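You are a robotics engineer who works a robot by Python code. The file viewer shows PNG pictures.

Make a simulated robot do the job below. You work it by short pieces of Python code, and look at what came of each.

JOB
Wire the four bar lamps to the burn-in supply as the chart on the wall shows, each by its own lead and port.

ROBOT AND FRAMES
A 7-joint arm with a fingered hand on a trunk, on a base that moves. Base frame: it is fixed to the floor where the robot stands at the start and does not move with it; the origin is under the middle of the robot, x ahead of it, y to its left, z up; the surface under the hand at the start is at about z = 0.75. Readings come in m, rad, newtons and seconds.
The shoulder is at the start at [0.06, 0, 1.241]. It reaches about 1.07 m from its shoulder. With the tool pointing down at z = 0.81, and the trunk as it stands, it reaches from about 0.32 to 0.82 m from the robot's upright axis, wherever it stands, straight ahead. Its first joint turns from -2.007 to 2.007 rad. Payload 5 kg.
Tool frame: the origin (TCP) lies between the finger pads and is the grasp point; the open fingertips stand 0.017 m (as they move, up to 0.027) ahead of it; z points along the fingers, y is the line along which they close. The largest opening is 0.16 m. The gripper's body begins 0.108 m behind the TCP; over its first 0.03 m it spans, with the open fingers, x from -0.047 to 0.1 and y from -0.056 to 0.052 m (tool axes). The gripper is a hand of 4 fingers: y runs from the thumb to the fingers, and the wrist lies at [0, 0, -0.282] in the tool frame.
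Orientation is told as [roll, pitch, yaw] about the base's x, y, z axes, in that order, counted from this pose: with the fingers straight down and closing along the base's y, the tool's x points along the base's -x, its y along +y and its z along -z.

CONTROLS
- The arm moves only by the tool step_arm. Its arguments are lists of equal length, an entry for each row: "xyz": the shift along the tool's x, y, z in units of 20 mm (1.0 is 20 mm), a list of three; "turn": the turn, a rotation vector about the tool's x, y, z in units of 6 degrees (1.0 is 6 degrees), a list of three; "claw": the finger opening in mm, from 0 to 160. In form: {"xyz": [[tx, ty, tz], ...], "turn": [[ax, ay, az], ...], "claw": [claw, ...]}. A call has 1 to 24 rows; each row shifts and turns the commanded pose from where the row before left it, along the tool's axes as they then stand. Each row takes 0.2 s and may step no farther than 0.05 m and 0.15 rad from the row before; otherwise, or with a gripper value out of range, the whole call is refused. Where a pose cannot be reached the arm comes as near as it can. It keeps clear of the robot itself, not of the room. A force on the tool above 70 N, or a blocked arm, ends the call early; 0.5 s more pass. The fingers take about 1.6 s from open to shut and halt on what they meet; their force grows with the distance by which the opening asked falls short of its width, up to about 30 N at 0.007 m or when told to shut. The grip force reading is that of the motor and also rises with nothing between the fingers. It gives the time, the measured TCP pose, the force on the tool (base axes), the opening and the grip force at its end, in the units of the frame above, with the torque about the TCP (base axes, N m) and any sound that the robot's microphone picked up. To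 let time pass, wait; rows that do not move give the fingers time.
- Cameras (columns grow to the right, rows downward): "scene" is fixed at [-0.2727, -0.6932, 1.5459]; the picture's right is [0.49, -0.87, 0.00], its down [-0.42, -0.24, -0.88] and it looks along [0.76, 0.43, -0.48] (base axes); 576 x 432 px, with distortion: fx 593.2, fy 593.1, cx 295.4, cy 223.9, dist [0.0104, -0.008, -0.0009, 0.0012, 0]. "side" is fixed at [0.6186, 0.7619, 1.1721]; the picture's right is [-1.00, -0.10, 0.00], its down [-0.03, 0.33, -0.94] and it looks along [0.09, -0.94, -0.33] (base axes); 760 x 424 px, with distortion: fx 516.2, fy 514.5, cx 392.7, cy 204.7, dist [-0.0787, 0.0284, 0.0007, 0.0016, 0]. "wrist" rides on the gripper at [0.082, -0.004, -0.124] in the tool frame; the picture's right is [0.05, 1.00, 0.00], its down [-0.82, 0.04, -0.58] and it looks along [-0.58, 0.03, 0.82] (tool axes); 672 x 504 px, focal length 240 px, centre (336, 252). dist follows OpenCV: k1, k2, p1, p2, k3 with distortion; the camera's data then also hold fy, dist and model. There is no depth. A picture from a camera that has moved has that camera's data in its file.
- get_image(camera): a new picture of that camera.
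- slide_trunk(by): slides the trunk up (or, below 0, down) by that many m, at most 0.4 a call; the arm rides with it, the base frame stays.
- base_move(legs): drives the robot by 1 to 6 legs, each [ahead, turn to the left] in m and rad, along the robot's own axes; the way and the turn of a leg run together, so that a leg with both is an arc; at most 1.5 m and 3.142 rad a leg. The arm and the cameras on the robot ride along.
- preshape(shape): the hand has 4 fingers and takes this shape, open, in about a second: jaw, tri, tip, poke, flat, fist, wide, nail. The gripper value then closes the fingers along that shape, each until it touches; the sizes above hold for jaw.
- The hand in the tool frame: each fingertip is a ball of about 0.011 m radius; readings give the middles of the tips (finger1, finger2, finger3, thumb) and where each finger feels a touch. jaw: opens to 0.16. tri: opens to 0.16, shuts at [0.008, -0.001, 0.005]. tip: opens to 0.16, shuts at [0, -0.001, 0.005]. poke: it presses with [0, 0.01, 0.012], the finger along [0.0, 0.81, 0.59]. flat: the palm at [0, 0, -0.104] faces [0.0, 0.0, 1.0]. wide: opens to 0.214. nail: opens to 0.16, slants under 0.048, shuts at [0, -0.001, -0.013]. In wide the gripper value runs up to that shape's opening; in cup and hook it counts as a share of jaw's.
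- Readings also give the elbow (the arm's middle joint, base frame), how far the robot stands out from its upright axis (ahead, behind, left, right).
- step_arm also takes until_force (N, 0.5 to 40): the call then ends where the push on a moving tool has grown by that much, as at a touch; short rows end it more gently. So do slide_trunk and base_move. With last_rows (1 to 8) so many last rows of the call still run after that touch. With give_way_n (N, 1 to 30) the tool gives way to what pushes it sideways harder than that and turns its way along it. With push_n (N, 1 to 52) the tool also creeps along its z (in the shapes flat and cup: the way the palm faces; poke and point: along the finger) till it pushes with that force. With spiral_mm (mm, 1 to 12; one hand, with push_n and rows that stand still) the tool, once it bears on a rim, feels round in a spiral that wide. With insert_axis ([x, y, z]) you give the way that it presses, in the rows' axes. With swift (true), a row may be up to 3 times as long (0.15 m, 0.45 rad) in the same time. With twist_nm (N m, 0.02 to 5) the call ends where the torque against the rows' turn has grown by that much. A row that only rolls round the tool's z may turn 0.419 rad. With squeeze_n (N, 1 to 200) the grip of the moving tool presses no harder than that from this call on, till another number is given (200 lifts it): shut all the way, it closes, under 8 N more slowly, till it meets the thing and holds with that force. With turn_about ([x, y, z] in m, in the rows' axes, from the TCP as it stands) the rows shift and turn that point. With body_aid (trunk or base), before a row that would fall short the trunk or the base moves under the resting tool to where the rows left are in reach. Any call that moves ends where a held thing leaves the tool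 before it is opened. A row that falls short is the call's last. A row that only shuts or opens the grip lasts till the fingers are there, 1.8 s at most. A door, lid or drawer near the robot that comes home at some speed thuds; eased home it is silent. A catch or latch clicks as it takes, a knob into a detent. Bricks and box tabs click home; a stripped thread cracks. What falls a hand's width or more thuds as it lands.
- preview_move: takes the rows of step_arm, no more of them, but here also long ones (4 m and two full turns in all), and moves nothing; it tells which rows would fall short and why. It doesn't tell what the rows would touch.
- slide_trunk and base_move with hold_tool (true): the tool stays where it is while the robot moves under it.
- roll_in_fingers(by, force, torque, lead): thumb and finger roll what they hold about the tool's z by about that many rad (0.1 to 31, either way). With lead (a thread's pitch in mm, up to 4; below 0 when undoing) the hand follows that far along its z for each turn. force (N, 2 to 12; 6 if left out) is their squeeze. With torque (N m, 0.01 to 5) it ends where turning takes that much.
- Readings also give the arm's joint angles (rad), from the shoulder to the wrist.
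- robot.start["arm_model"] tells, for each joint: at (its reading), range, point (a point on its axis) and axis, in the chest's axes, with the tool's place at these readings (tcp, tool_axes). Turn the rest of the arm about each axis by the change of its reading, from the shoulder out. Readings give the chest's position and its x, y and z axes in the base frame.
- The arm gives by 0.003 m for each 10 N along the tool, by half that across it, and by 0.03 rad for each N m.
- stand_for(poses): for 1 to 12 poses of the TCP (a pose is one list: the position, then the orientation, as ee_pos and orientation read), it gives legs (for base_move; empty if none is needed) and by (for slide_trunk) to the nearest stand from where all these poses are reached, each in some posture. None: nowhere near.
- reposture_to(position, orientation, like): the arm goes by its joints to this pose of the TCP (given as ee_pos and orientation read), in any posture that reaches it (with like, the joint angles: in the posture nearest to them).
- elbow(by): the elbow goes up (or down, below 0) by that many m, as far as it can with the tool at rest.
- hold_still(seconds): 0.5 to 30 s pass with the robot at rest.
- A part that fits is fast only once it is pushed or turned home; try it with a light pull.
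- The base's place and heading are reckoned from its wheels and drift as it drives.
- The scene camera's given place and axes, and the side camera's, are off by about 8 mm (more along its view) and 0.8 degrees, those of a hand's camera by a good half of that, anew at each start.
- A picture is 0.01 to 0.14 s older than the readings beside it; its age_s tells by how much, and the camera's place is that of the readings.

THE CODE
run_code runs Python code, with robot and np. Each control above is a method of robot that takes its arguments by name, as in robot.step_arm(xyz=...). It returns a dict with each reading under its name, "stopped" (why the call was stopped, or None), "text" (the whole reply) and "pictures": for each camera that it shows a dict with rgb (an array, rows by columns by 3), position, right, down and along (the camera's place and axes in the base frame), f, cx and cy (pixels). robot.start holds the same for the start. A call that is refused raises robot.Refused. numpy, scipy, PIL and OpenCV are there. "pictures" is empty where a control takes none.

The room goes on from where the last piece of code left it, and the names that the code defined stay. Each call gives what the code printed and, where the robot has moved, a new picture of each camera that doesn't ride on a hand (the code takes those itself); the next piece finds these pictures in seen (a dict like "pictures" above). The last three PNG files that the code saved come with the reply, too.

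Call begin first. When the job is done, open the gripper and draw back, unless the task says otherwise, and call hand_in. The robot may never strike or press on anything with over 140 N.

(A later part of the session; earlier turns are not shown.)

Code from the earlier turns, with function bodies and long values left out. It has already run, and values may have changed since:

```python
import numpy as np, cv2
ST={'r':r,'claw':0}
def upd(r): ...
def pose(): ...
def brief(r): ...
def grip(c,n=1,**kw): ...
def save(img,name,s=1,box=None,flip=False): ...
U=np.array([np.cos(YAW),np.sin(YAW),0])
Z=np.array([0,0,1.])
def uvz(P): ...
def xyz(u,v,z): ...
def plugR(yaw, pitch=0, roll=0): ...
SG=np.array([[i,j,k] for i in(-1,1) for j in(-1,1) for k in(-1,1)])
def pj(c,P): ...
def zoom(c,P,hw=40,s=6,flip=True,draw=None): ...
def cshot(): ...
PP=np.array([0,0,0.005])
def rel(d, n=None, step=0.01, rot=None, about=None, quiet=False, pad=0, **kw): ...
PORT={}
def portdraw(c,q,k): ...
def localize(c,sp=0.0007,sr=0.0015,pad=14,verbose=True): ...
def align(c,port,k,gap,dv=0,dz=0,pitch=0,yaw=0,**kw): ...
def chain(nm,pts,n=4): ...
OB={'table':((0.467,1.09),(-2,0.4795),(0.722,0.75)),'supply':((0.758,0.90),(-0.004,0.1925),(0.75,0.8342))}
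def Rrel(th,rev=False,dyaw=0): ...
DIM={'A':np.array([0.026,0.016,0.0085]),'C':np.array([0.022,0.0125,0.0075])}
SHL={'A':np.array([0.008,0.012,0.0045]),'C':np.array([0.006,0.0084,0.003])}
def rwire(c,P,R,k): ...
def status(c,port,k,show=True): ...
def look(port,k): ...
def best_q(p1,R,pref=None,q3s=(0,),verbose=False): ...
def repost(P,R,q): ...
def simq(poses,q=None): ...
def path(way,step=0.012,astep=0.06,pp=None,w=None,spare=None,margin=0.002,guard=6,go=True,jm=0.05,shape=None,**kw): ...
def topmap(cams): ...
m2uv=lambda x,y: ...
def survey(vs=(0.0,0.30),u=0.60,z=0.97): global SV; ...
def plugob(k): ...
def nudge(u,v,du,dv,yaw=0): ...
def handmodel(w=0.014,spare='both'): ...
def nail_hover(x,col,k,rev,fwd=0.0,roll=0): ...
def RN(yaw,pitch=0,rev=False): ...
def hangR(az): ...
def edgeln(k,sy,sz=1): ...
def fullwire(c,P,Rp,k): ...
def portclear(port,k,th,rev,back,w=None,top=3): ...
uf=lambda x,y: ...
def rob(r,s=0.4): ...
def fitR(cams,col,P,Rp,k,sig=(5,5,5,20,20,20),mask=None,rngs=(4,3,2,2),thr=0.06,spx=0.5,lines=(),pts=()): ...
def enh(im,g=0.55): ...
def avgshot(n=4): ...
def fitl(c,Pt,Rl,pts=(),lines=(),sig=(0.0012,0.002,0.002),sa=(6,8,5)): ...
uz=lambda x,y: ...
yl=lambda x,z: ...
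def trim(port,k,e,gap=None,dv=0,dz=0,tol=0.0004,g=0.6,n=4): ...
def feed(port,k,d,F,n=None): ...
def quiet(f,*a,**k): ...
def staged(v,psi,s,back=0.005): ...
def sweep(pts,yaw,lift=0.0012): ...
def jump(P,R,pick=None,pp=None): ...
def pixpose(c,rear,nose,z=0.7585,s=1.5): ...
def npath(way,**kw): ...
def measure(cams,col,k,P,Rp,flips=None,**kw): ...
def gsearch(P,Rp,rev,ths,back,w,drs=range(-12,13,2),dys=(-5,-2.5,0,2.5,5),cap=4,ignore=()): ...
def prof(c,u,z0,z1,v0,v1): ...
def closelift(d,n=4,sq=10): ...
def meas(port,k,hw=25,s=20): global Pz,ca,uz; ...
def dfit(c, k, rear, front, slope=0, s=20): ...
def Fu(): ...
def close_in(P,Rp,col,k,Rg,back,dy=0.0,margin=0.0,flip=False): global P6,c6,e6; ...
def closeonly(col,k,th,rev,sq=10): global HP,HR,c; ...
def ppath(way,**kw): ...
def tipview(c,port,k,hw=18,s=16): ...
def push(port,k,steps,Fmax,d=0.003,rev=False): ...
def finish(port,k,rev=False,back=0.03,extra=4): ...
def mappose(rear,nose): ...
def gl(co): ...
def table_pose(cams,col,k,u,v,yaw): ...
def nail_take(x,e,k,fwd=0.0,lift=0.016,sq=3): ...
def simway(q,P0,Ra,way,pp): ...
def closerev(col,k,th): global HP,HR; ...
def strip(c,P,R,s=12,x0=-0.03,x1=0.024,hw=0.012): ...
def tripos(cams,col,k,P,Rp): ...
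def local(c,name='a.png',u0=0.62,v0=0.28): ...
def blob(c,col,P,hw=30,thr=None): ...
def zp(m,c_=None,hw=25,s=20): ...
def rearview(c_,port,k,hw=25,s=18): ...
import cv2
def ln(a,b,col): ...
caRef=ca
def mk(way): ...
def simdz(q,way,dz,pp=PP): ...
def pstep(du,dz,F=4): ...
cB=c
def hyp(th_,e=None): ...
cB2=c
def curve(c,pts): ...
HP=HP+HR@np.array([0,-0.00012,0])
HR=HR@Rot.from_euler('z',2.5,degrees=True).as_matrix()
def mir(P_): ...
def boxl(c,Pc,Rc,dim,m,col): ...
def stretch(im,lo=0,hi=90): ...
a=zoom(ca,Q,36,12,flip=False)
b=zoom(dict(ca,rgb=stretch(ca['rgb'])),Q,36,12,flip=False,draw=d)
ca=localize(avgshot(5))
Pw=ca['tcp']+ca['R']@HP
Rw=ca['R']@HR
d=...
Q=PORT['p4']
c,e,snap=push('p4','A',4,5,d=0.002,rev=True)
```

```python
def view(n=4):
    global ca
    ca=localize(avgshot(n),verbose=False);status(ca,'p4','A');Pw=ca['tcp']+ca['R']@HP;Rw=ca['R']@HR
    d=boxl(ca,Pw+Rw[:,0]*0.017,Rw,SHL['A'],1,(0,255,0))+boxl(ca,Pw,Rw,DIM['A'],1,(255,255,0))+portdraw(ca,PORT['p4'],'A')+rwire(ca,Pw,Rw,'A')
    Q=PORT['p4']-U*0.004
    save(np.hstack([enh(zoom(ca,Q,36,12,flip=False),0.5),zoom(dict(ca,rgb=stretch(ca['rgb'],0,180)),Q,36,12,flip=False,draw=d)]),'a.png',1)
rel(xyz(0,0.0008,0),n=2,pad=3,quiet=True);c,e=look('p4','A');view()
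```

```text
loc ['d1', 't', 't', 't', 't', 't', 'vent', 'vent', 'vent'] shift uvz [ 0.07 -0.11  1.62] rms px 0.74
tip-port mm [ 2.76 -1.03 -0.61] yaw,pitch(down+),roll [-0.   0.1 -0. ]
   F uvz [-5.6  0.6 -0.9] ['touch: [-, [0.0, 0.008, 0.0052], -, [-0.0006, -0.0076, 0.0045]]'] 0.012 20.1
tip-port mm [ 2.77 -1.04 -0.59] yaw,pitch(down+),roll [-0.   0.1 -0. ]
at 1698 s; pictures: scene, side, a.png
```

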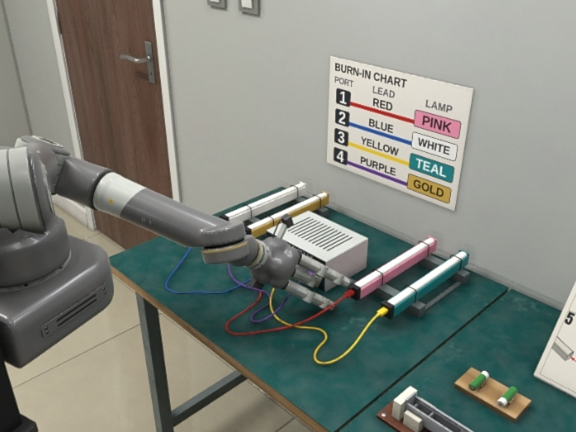

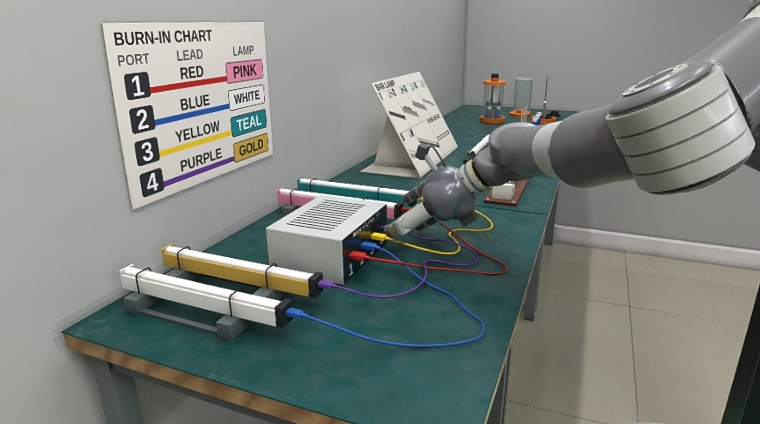

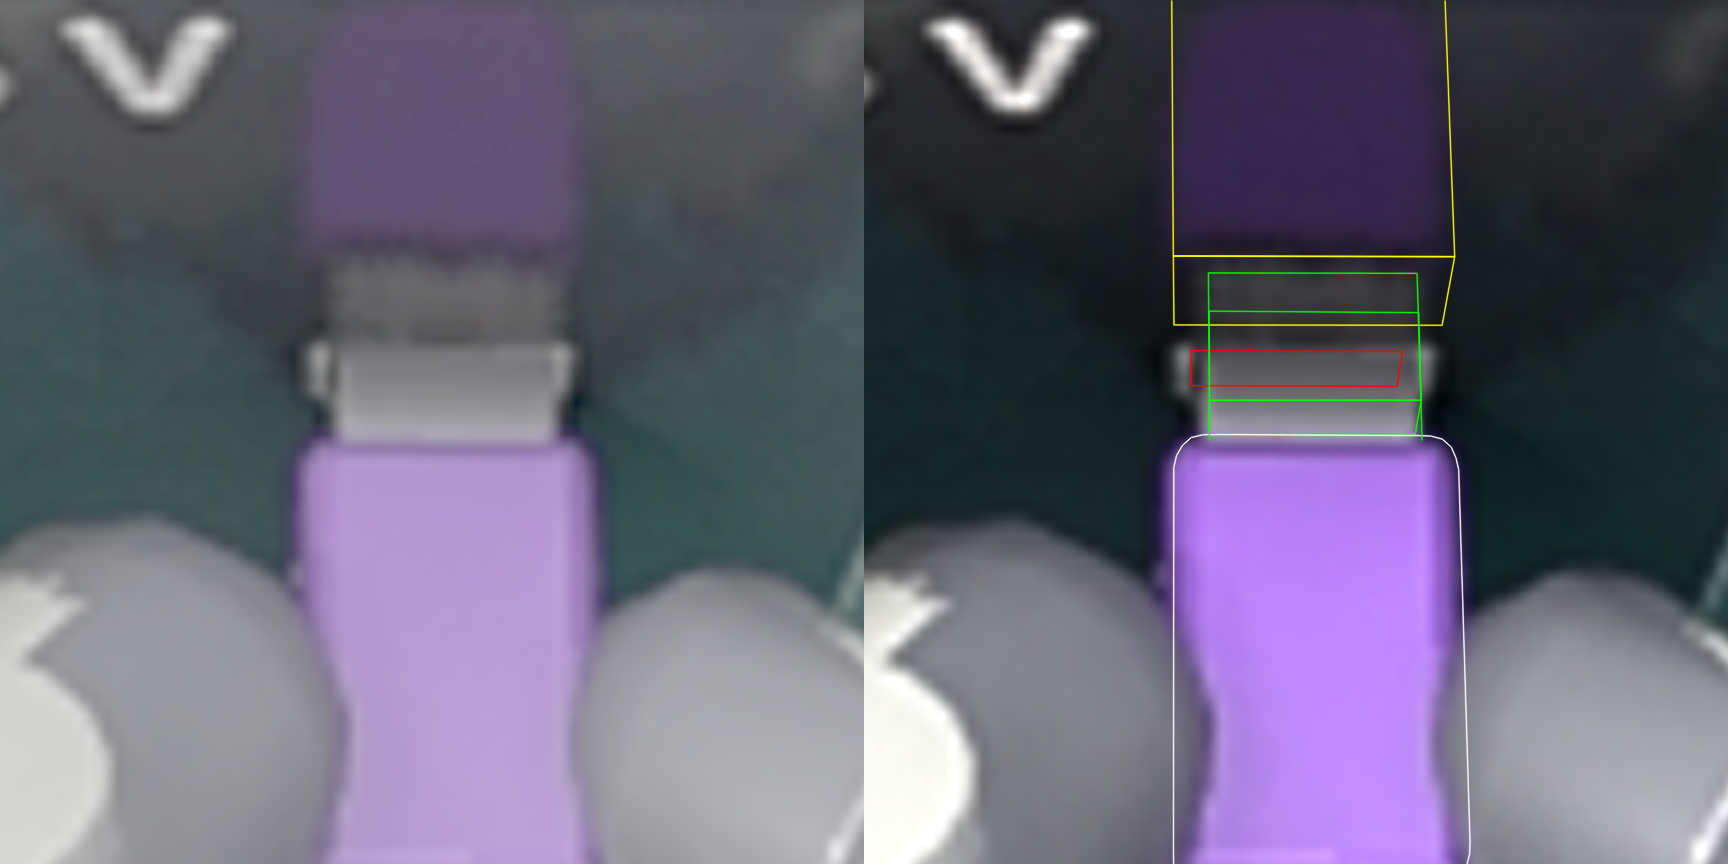

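```python
rel(xyz(0,0.0004,-0.0004),n=2,pad=2,quiet=True);c,e=look('p4','A')
c,e,snap=push('p4','A',5,11,d=0.002,rev=True);print(snap)
```

```text
loc ['d1', 't', 't', 't', 't', 't', 'vent', 'vent', 'vent'] shift uvz [-0.11  0.41  1.66] rms px 0.71
tip-port mm [ 2.81 -0.79 -1.32] yaw,pitch(down+),roll [-0.1  0.1 -0. ]
   F uvz [-5.6 -0.2 -0.3] ['touch: [-, [-0.0006, 0.0082, 0.0046], -, [0.0004, -0.0081, 0.0044]]'] 0.012 20.1
tip-port mm [ 3.51 -0.52 -1.47] yaw,pitch(down+),roll [-0.1  0.   0. ]
   F [-8.  -0.5 -0.8] [] ['touch: [-, [0.0005, 0.0081, 0.0051], -, [-0.0004, -0.0081, 0.0045]]'] 0.0121
tip-port mm [ 4.3  -0.94 -1.1 ] yaw,pitch(down+),roll [-0.1  0.2 -0. ]
   F [-10.7   1.5  -1.1] [] ['touch: [-, [0.0004, 0.0086, 0.0051], -, [-0.0004, -0.0077, 0.0043]]'] 0.0125
tip-port mm [ 7.28 -0.83 -1.7 ] yaw,pitch(down+),roll [ 0. -0. -0.]
   F [-10.1   0.9   0.8] [] ['touch: [-, [0.0002, 0.0089, 0.0052], -, [-0.0002, -0.008, 0.0041]]'] 0.0126
tip-port mm [ 8.58 -1.   -1.11] yaw,pitch(down+),roll [0.  0.2 0. ]
   F [-10.    0.5  -0.3] ['heard: snap'] ['touch: [-, [-0.0002, 0.0088, 0.0048], -, [-0.0006, -0.0076, 0.0039]]'] 0.0125
True
at 1705 s; pictures: scene, side, a.png
```

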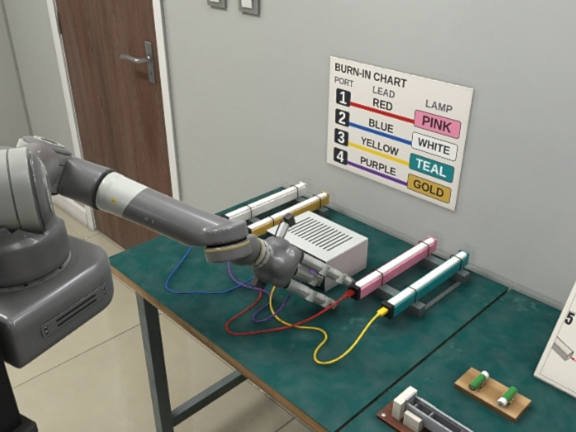

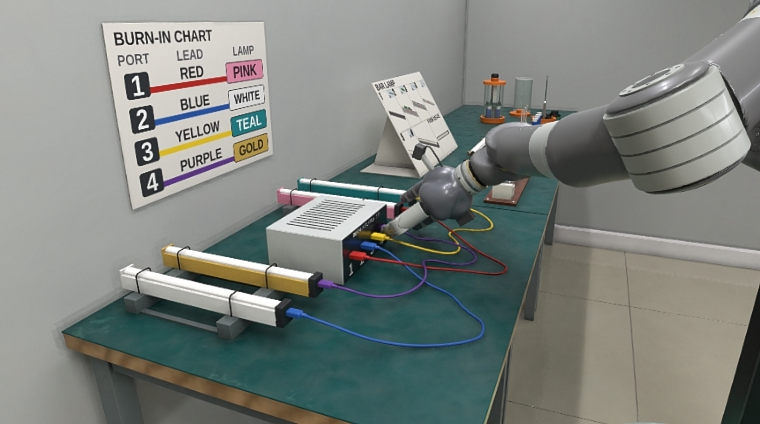

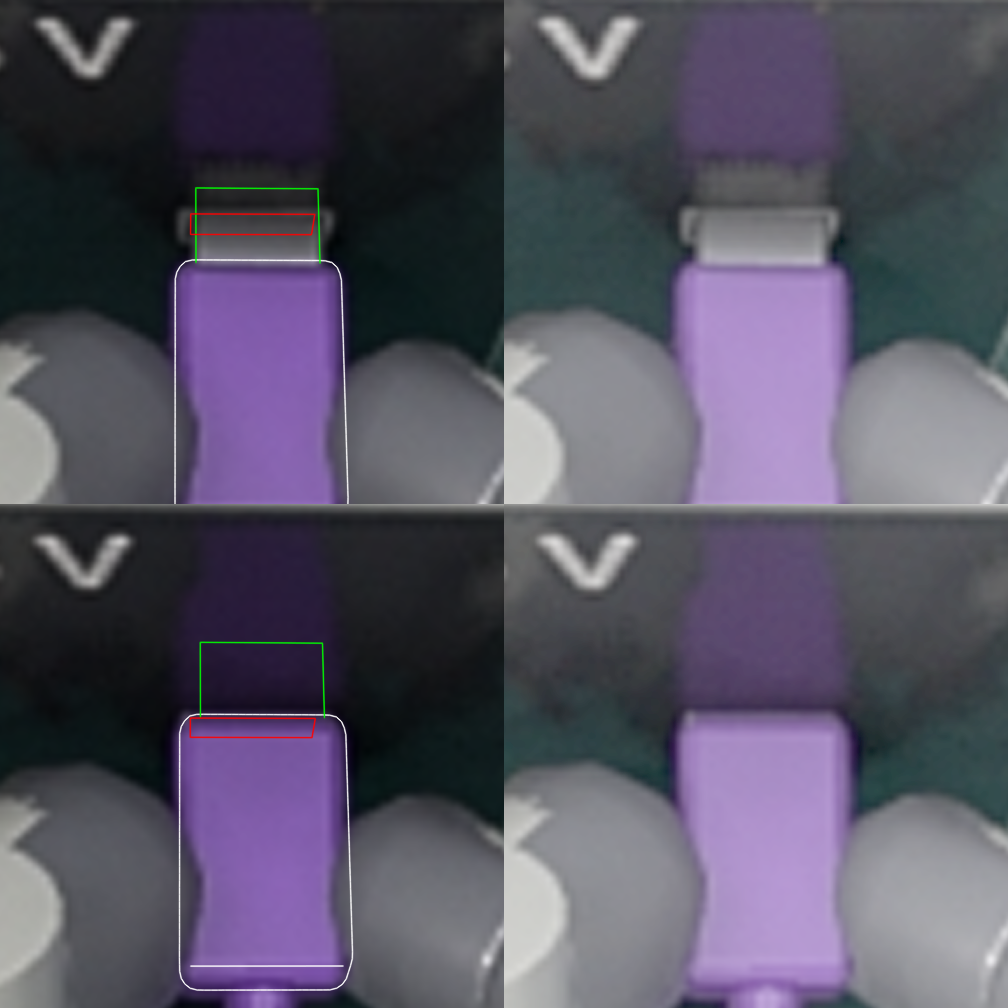

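```python
c,e,r=feed('p4','A',0.002,6)
ims=[tipview(c,'p4','A',36,7)]
for i in range(8):
    F=Fu()
    if F<-1.8: break
    c,e,r=feed('p4','A',-float(np.clip((F+2.5)*0.0005,0.001,0.005)),30)
ims.append(tipview(c,'p4','A',36,7))
c,e,r=feed('p4','A',0.0015,30)
save(np.vstack(ims),'a.png');print(ST['r']['fingertips'])
```

```text
tip-port mm [ 8.95 -1.1  -1.47] yaw,pitch(down+),roll [0.1 0.2 0. ]
   F [-14.1   2.    1.6] [] ['touch: [-, [0.0004, 0.0081, 0.0051], -, [-0.0004, -0.0085, 0.0036]]'] 0.0123
tip-port mm [ 8.47 -0.85 -0.62] yaw,pitch(down+),roll [-0.1  0.   0. ]
   F [-5.1  0.5 -0.5] [] ['touch: [-, [-0.0003, 0.0077, 0.0051], -, [0.0007, -0.0078, 0.0041]]'] 0.0119
tip-port mm [ 7.57 -0.97 -0.58] yaw,pitch(down+),roll [-0.1 -0.2  0. ]
   F [ 3.  -0.6  0.2] [] ['touch: [-, [0.0004, 0.0074, 0.0054], -, [-0.0004, -0.0074, 0.0032]]'] 0.0118
tip-port mm [ 7.84 -0.99 -0.71] yaw,pitch(down+),roll [-0.1 -0.   0. ]
   F [ 0.4 -0.2  0.3] [] ['touch: [-, [-0.0002, 0.0081, 0.0043], -, [-0.0004, -0.0077, 0.0035]]'] 0.0118
[[0.0306, 0.108, -0.0006], [0.0003, 0.0161, 0.0061], [-0.0296, 0.0941, 0.0056], [0.0002, -0.0168, 0.0041]]
at 1712 s; pictures: scene, side, a.png
```

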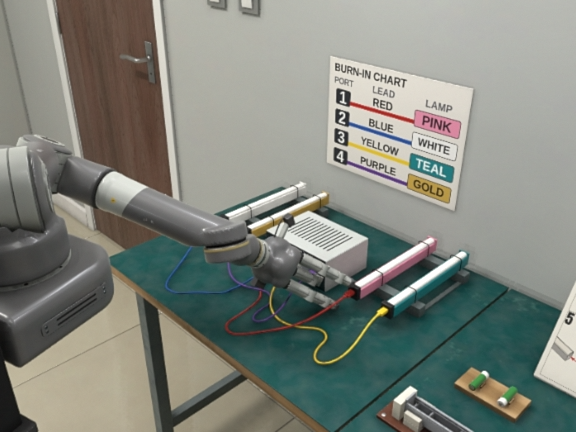

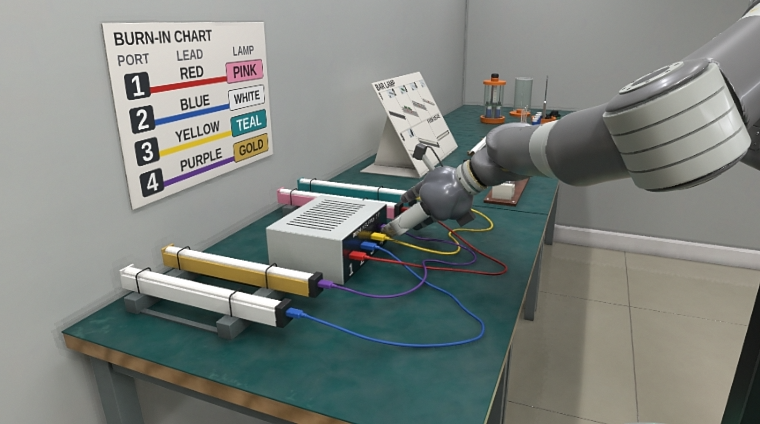

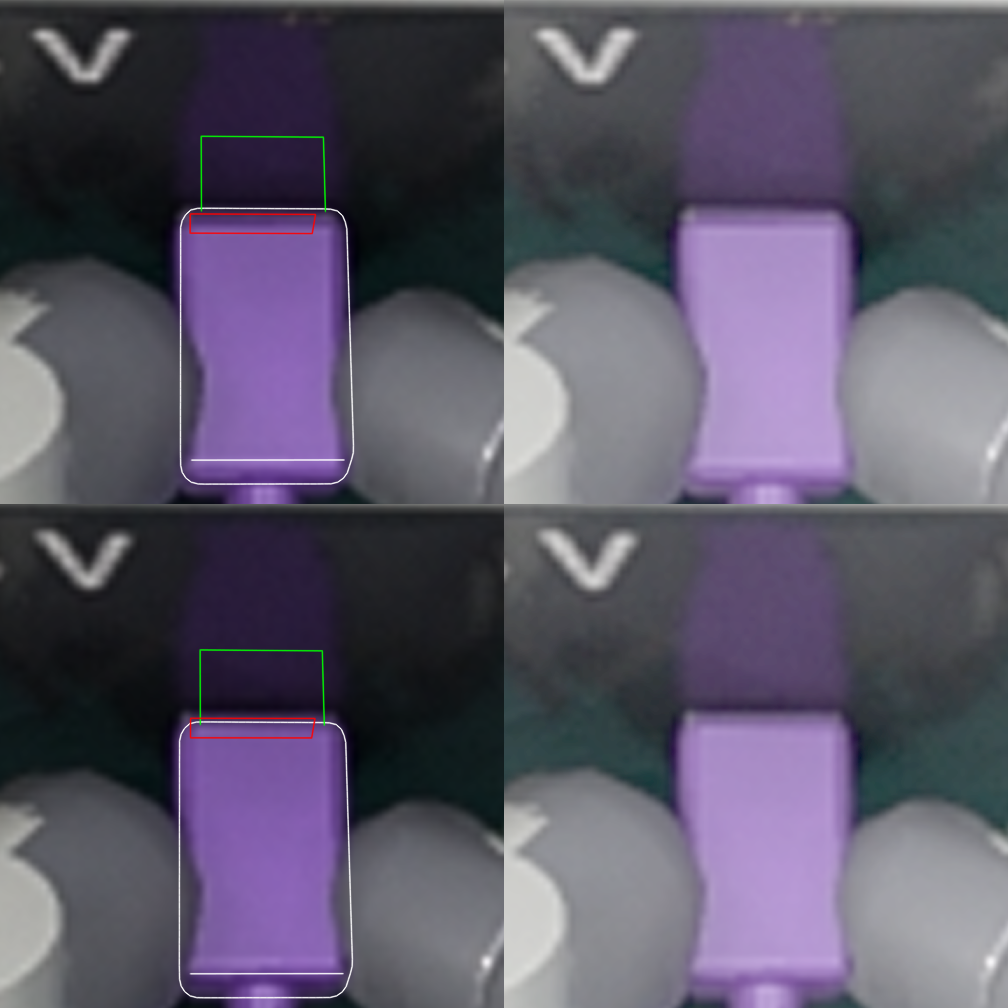

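```python
r=grip(19.5,3,squeeze_n=200);brief(r);print(r['fingertips'])
p,R=pose();print([(uvz(p+R@np.array(t))*1000).round(0).tolist() for t in r['fingertips']])
sc=robot.get_image(camera='scene')['pictures']['scene']
save(cv2.resize(sc['rgb'][240:360,250:410],None,fx=7,fy=7,interpolation=cv2.INTER_CUBIC),'a.png',1)
c=cshot();save(c['rgb'],'b.png',2)
```

```text
t 1713.8 pos [0.7145, -0.1731, 0.7968] ori [-0.003, 0.909, 2.82] F [-1.1, -2.0, 0.4] T [0.0, 0.01, 0.03] w 0.0193 gf 0.1 stop: None ['mean force: [-0.29, -0.8, 0.58]', 'touch: [-, -, -, [-0.0023, -0.0372, -0.005]]']
[[0.0306, 0.108, -0.0006], [0.0, 0.0186, 0.0065], [-0.0296, 0.0941, 0.0056], [0.0, -0.0212, 0.0028]]
[[748.0, -83.0, 821.0], [739.0, 7.0, 793.0], [717.0, -68.0, 770.0], [738.0, 46.0, 795.0]]
at 1714 s; pictures: scene, side, a.png, b.png
```

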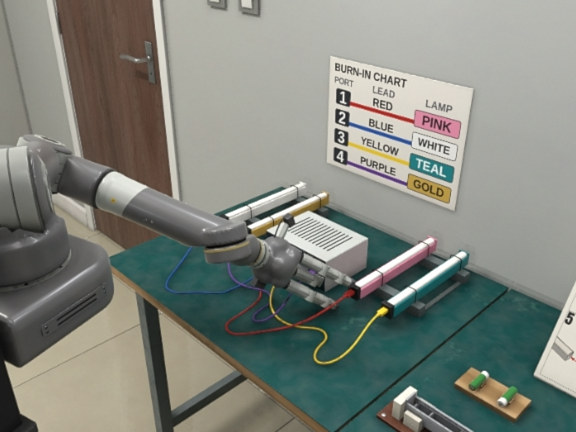

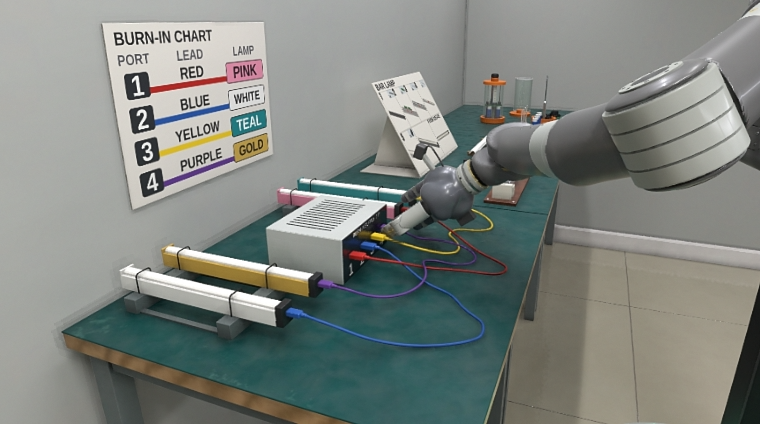

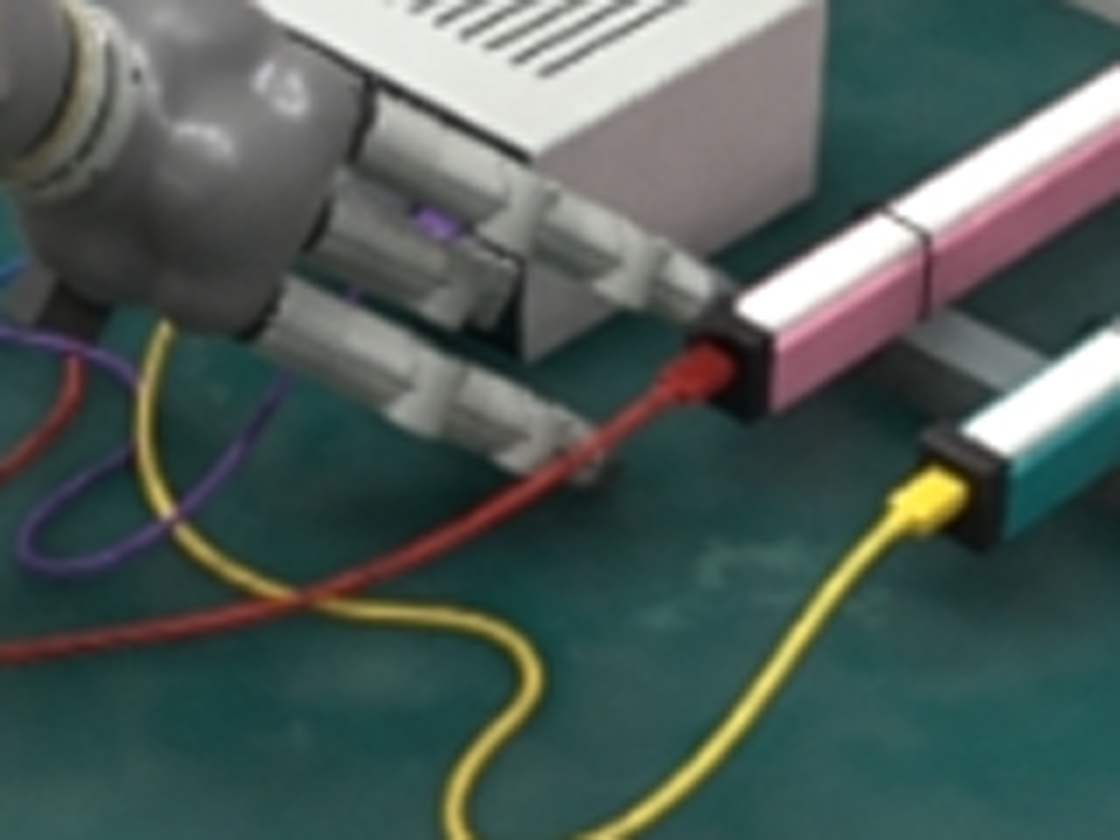

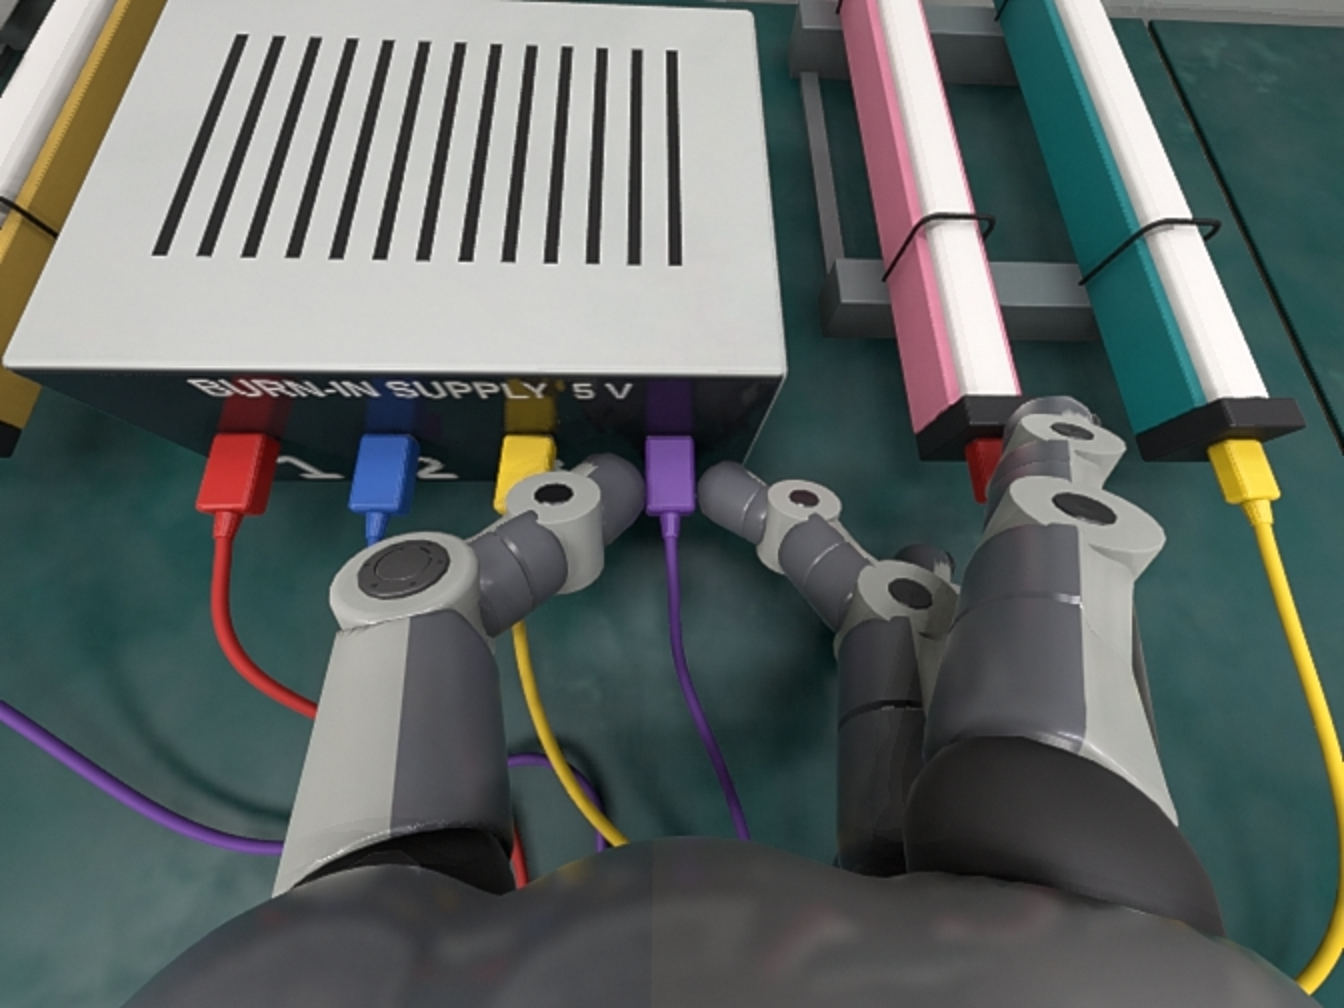

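```python
p,R=pose();r=rel(-R[:,2]*0.02+Z*0.012,n=5,until_force=3)
OB.update(plugob('p4'))
if not r['stopped']:
    p,R=pose();r=path([(p+R@PP+Z*0.07,R)],guard=4,step=0.015)
    c=localize(avgshot(3));Pc=PORT['p4']-U*0.013
    save(c['rgb'],'a.png',2)
    print(r['fingertips'])
```

```text
t 1716.0 pos [0.7014, -0.1674, 0.8206] ori [-0.008, 0.909, 2.82] F [0.9, 0.4, -0.6] T [0.04, -0.05, 0.04] w 0.0191 gf 0.0 stop: None []
rows 5 least clearance ('tnail/supply', 16.7, 1) joint margin (0.23, 4) q end [-0.9  1.7 -1.3  2.3  0.  -1.4 -2.6]
t 1719.5 pos [0.7021, -0.1664, 0.8896] ori [-0.008, 0.91, 2.815] F [1.4, 0.4, -1.0] T [0.16, -0.07, 0.05] w 0.0191 gf 0.1 stop: None []
   q [-0.932, 1.705, -1.257, 2.34, 0.033, -1.363, -2.578]
loc ['t', 't', 'vent', 'vent', 'vent'] shift uvz [ 0.22 -0.78  1.43] rms px 0.4
[[0.0294, 0.1237, -0.0137], [0.0, 0.0201, 0.0063], [-0.0304, 0.132, -0.0222], [-0.0001, -0.0225, 0.0047]]
at 1721 s; pictures: scene, side, a.png
```

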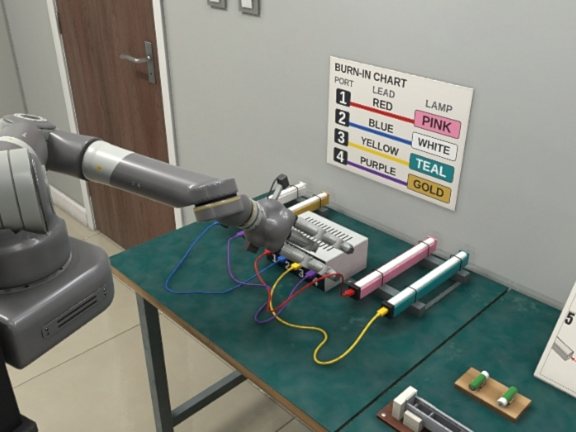

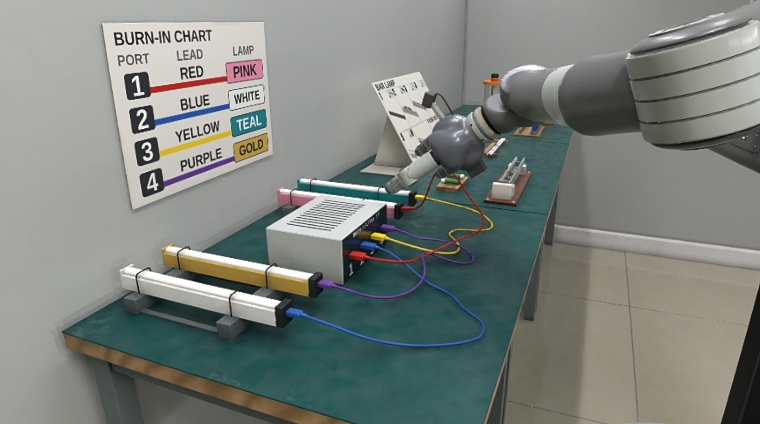

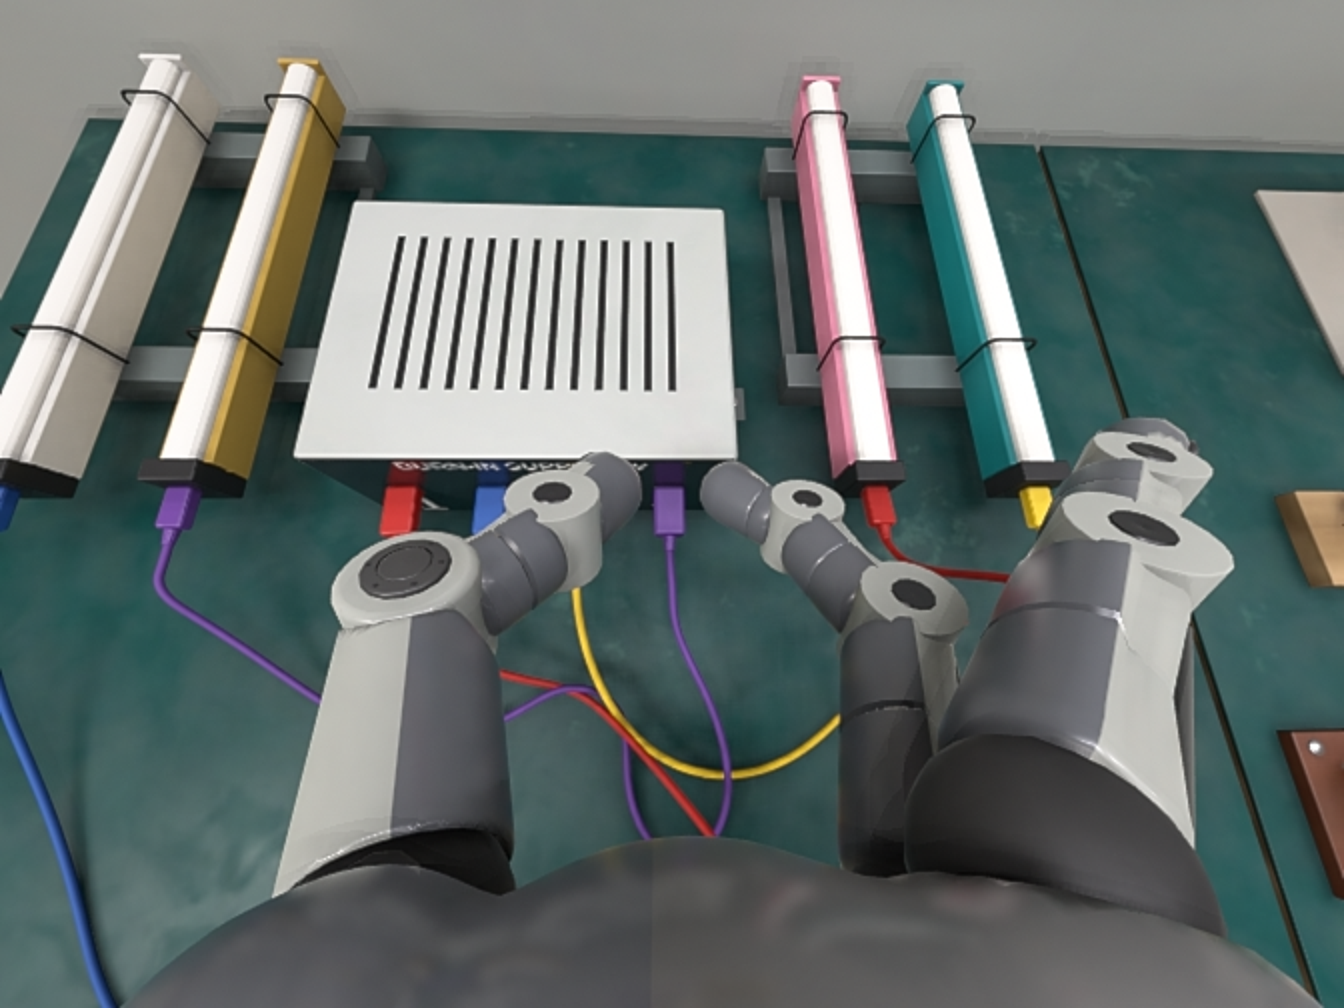

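```python
r=upd(robot.hold_still(seconds=1));brief(r)
p,R=pose();print([(uvz(p+R@np.array(t))*1000).round(0).tolist() for t in r['fingertips']])
print([(nm,(uvz(p+R@s[:3])*1000).round(0).tolist()) for nm,s in handmodel(0.019,'open') if nm=='f3open'][::2])
def avgcam(n,k=4): return np.mean([robot.get_image(camera=n)['pictures'][n]['rgb'].astype(float) for _ in range(k)],0).astype('u1')
sc=avgcam('scene');sd=avgcam('side')
save(cv2.resize(sc[210:350,235:405],None,fx=7,fy=7,interpolation=cv2.INTER_CUBIC),'a.png',1)
save(cv2.resize(sd[130:280,340:520],None,fx=7,fy=7,interpolation=cv2.INTER_CUBIC),'b.png',1)
```

```text
t 1722.0 pos [0.7022, -0.1663, 0.8897] ori [-0.007, 0.908, 2.817] F [1.1, 0.2, -0.8] T [0.13, -0.05, -0.01] w 0.0191 gf 0.0 stop: None ['mean force: [0.3, 0.35, -0.59]']
[[723.0, -95.0, 921.0], [725.0, 8.0, 886.0], [680.0, -100.0, 879.0], [726.0, 51.0, 887.0]]
[('f3open', [685.0, -94.0, 875.0]), ('f3open', [676.0, -80.0, 883.0]), ('f3open', [671.0, -73.0, 887.0]), ('f3open', [654.0, -55.0, 901.0]), ('f3open', [645.0, -46.0, 908.0]), ('f3open', [627.0, -20.0, 923.0])]
at 1722 s; pictures: scene, side, a.png, b.png
```

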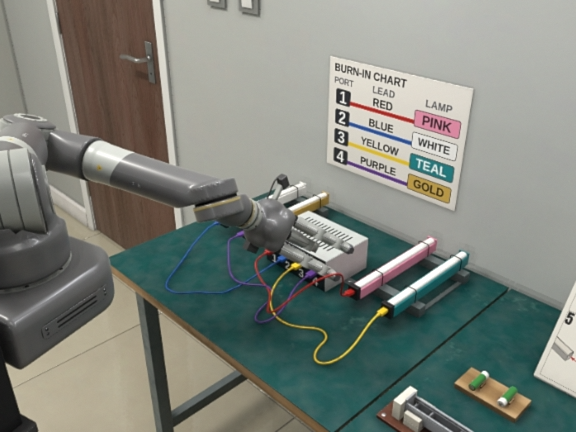

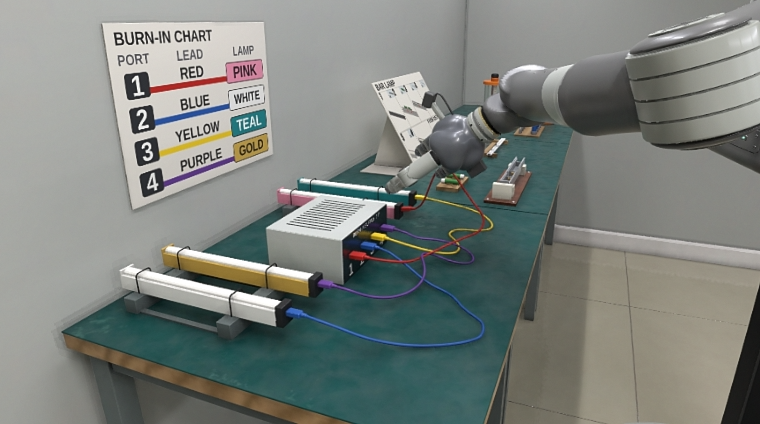

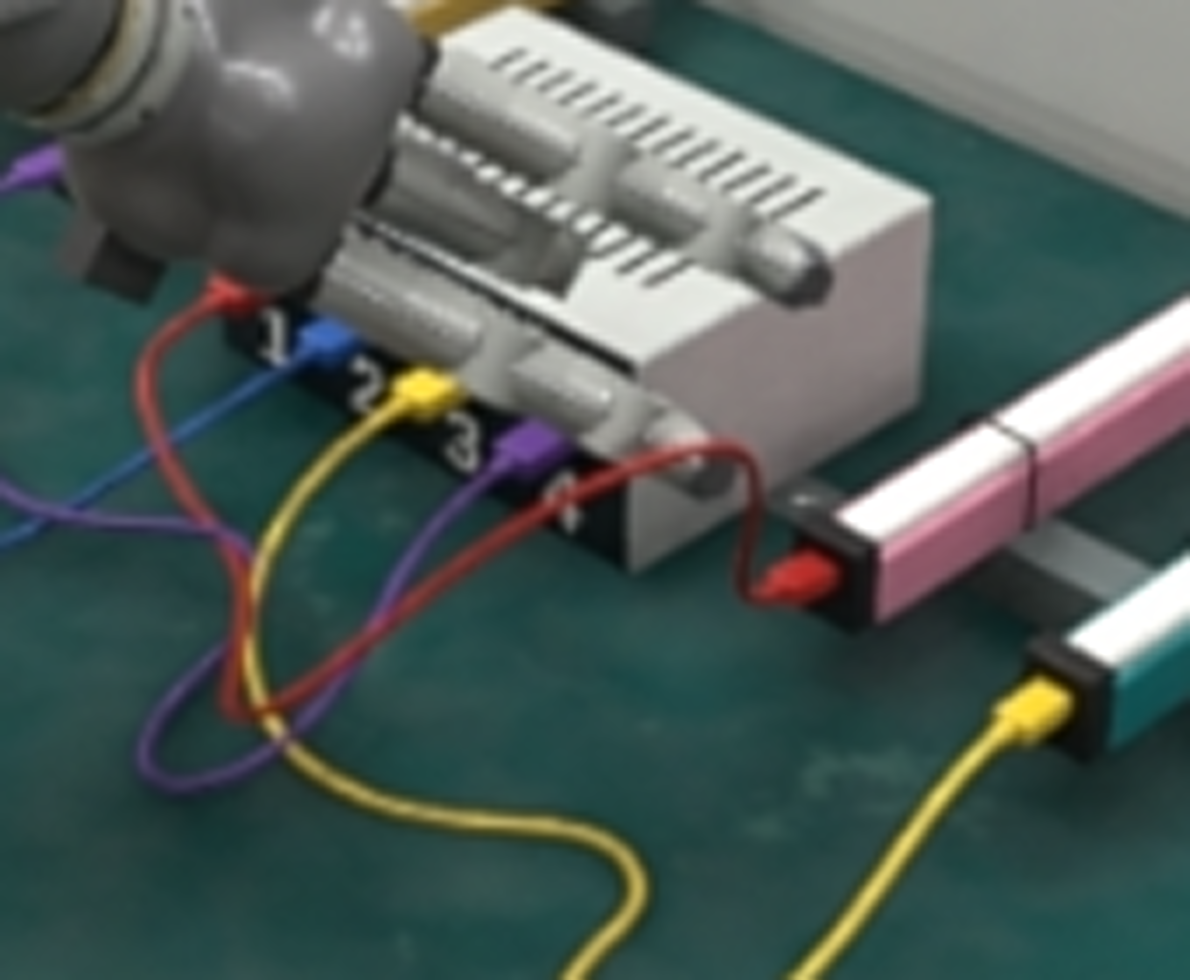

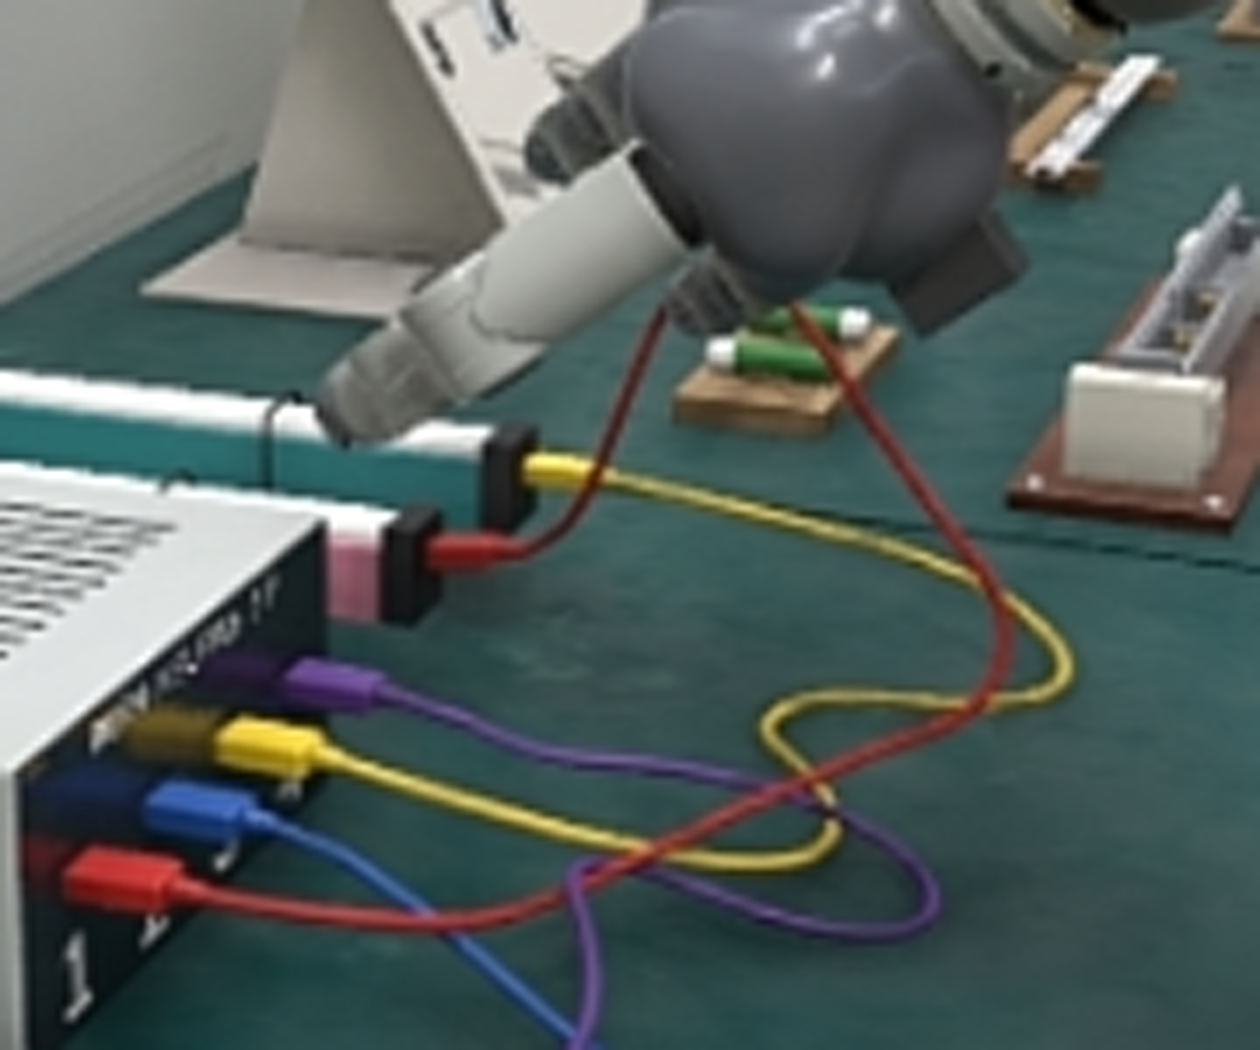

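```python
p,R=pose();f3=np.array([-0.0304,0.132,-0.0222]);F3=p+R@f3;print(uvz(F3))
R1=plugR(0)@Rrel(35,True);R2=plugR(0)@Rrel(12,True)
way=[(xyz(0.675,-0.095,0.845),R1),(xyz(0.675,-0.085,0.835),R2)]
path(way,pp=f3,go=False)
r=path(way[:1],pp=f3,guard=3,step=0.008)
r=path(way[1:],pp=f3,guard=3,step=0.008)
r=upd(robot.hold_still(seconds=1));brief(r)
sc=avgcam('scene',2);sd=avgcam('side',2)
save(cv2.resize(sc[210:350,235:405],None,fx=6,fy=6,interpolation=cv2.INTER_CUBIC),'a.png',1)
save(cv2.resize(sd[130:280,340:520],None,fx=6,fy=6,interpolation=cv2.INTER_CUBIC),'b.png',1)
```

```text
[ 0.6787 -0.1015  0.8788]
rows 13 least clearance ('tnail/p3_boot', 4.6, 13) joint margin (0.25, 4) q end [-0.7  1.6 -1.4  1.9 -0.9 -1.5 -2.1]
rows 6 least clearance ('tnail/supply', 26.9, 5) joint margin (0.25, 4) q end [-0.8  1.7 -1.3  2.2 -0.4 -1.4 -2.5]
t 1724.3 pos [0.694, -0.1557, 0.8456] ori [0.006, 0.613, 2.871] F [-0.1, 0.1, 0.3] T [0.01, -0.01, 0.01] w 0.0191 gf 0.1 stop: None []
   q [-0.853, 1.663, -1.311, 2.213, -0.347, -1.401, -2.45]
rows 7 least clearance ('tnail/p3_boot', 4.6, 7) joint margin (0.39, 4) q end [-0.7  1.6 -1.4  1.9 -0.9 -1.5 -2.1]
t 1726.2 pos [0.6971, -0.1464, 0.8211] ori [-0.003, 0.21, 2.867] F [-0.7, -0.2, -0.1] T [0.02, 0.0, -0.02] w 0.0191 gf 0.2 stop: None []
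   q [-0.696, 1.602, -1.368, 1.902, -0.853, -1.513, -2.119]
t 1727.2 pos [0.6971, -0.1462, 0.8211] ori [-0.003, 0.212, 2.867] F [-1.0, 0.7, -0.7] T [0.02, -0.03, -0.03] w 0.0191 gf 0.0 stop: None ['mean force: [-0.21, -0.1, 0.21]']
at 1727 s; pictures: scene, side, a.png, b.png
```

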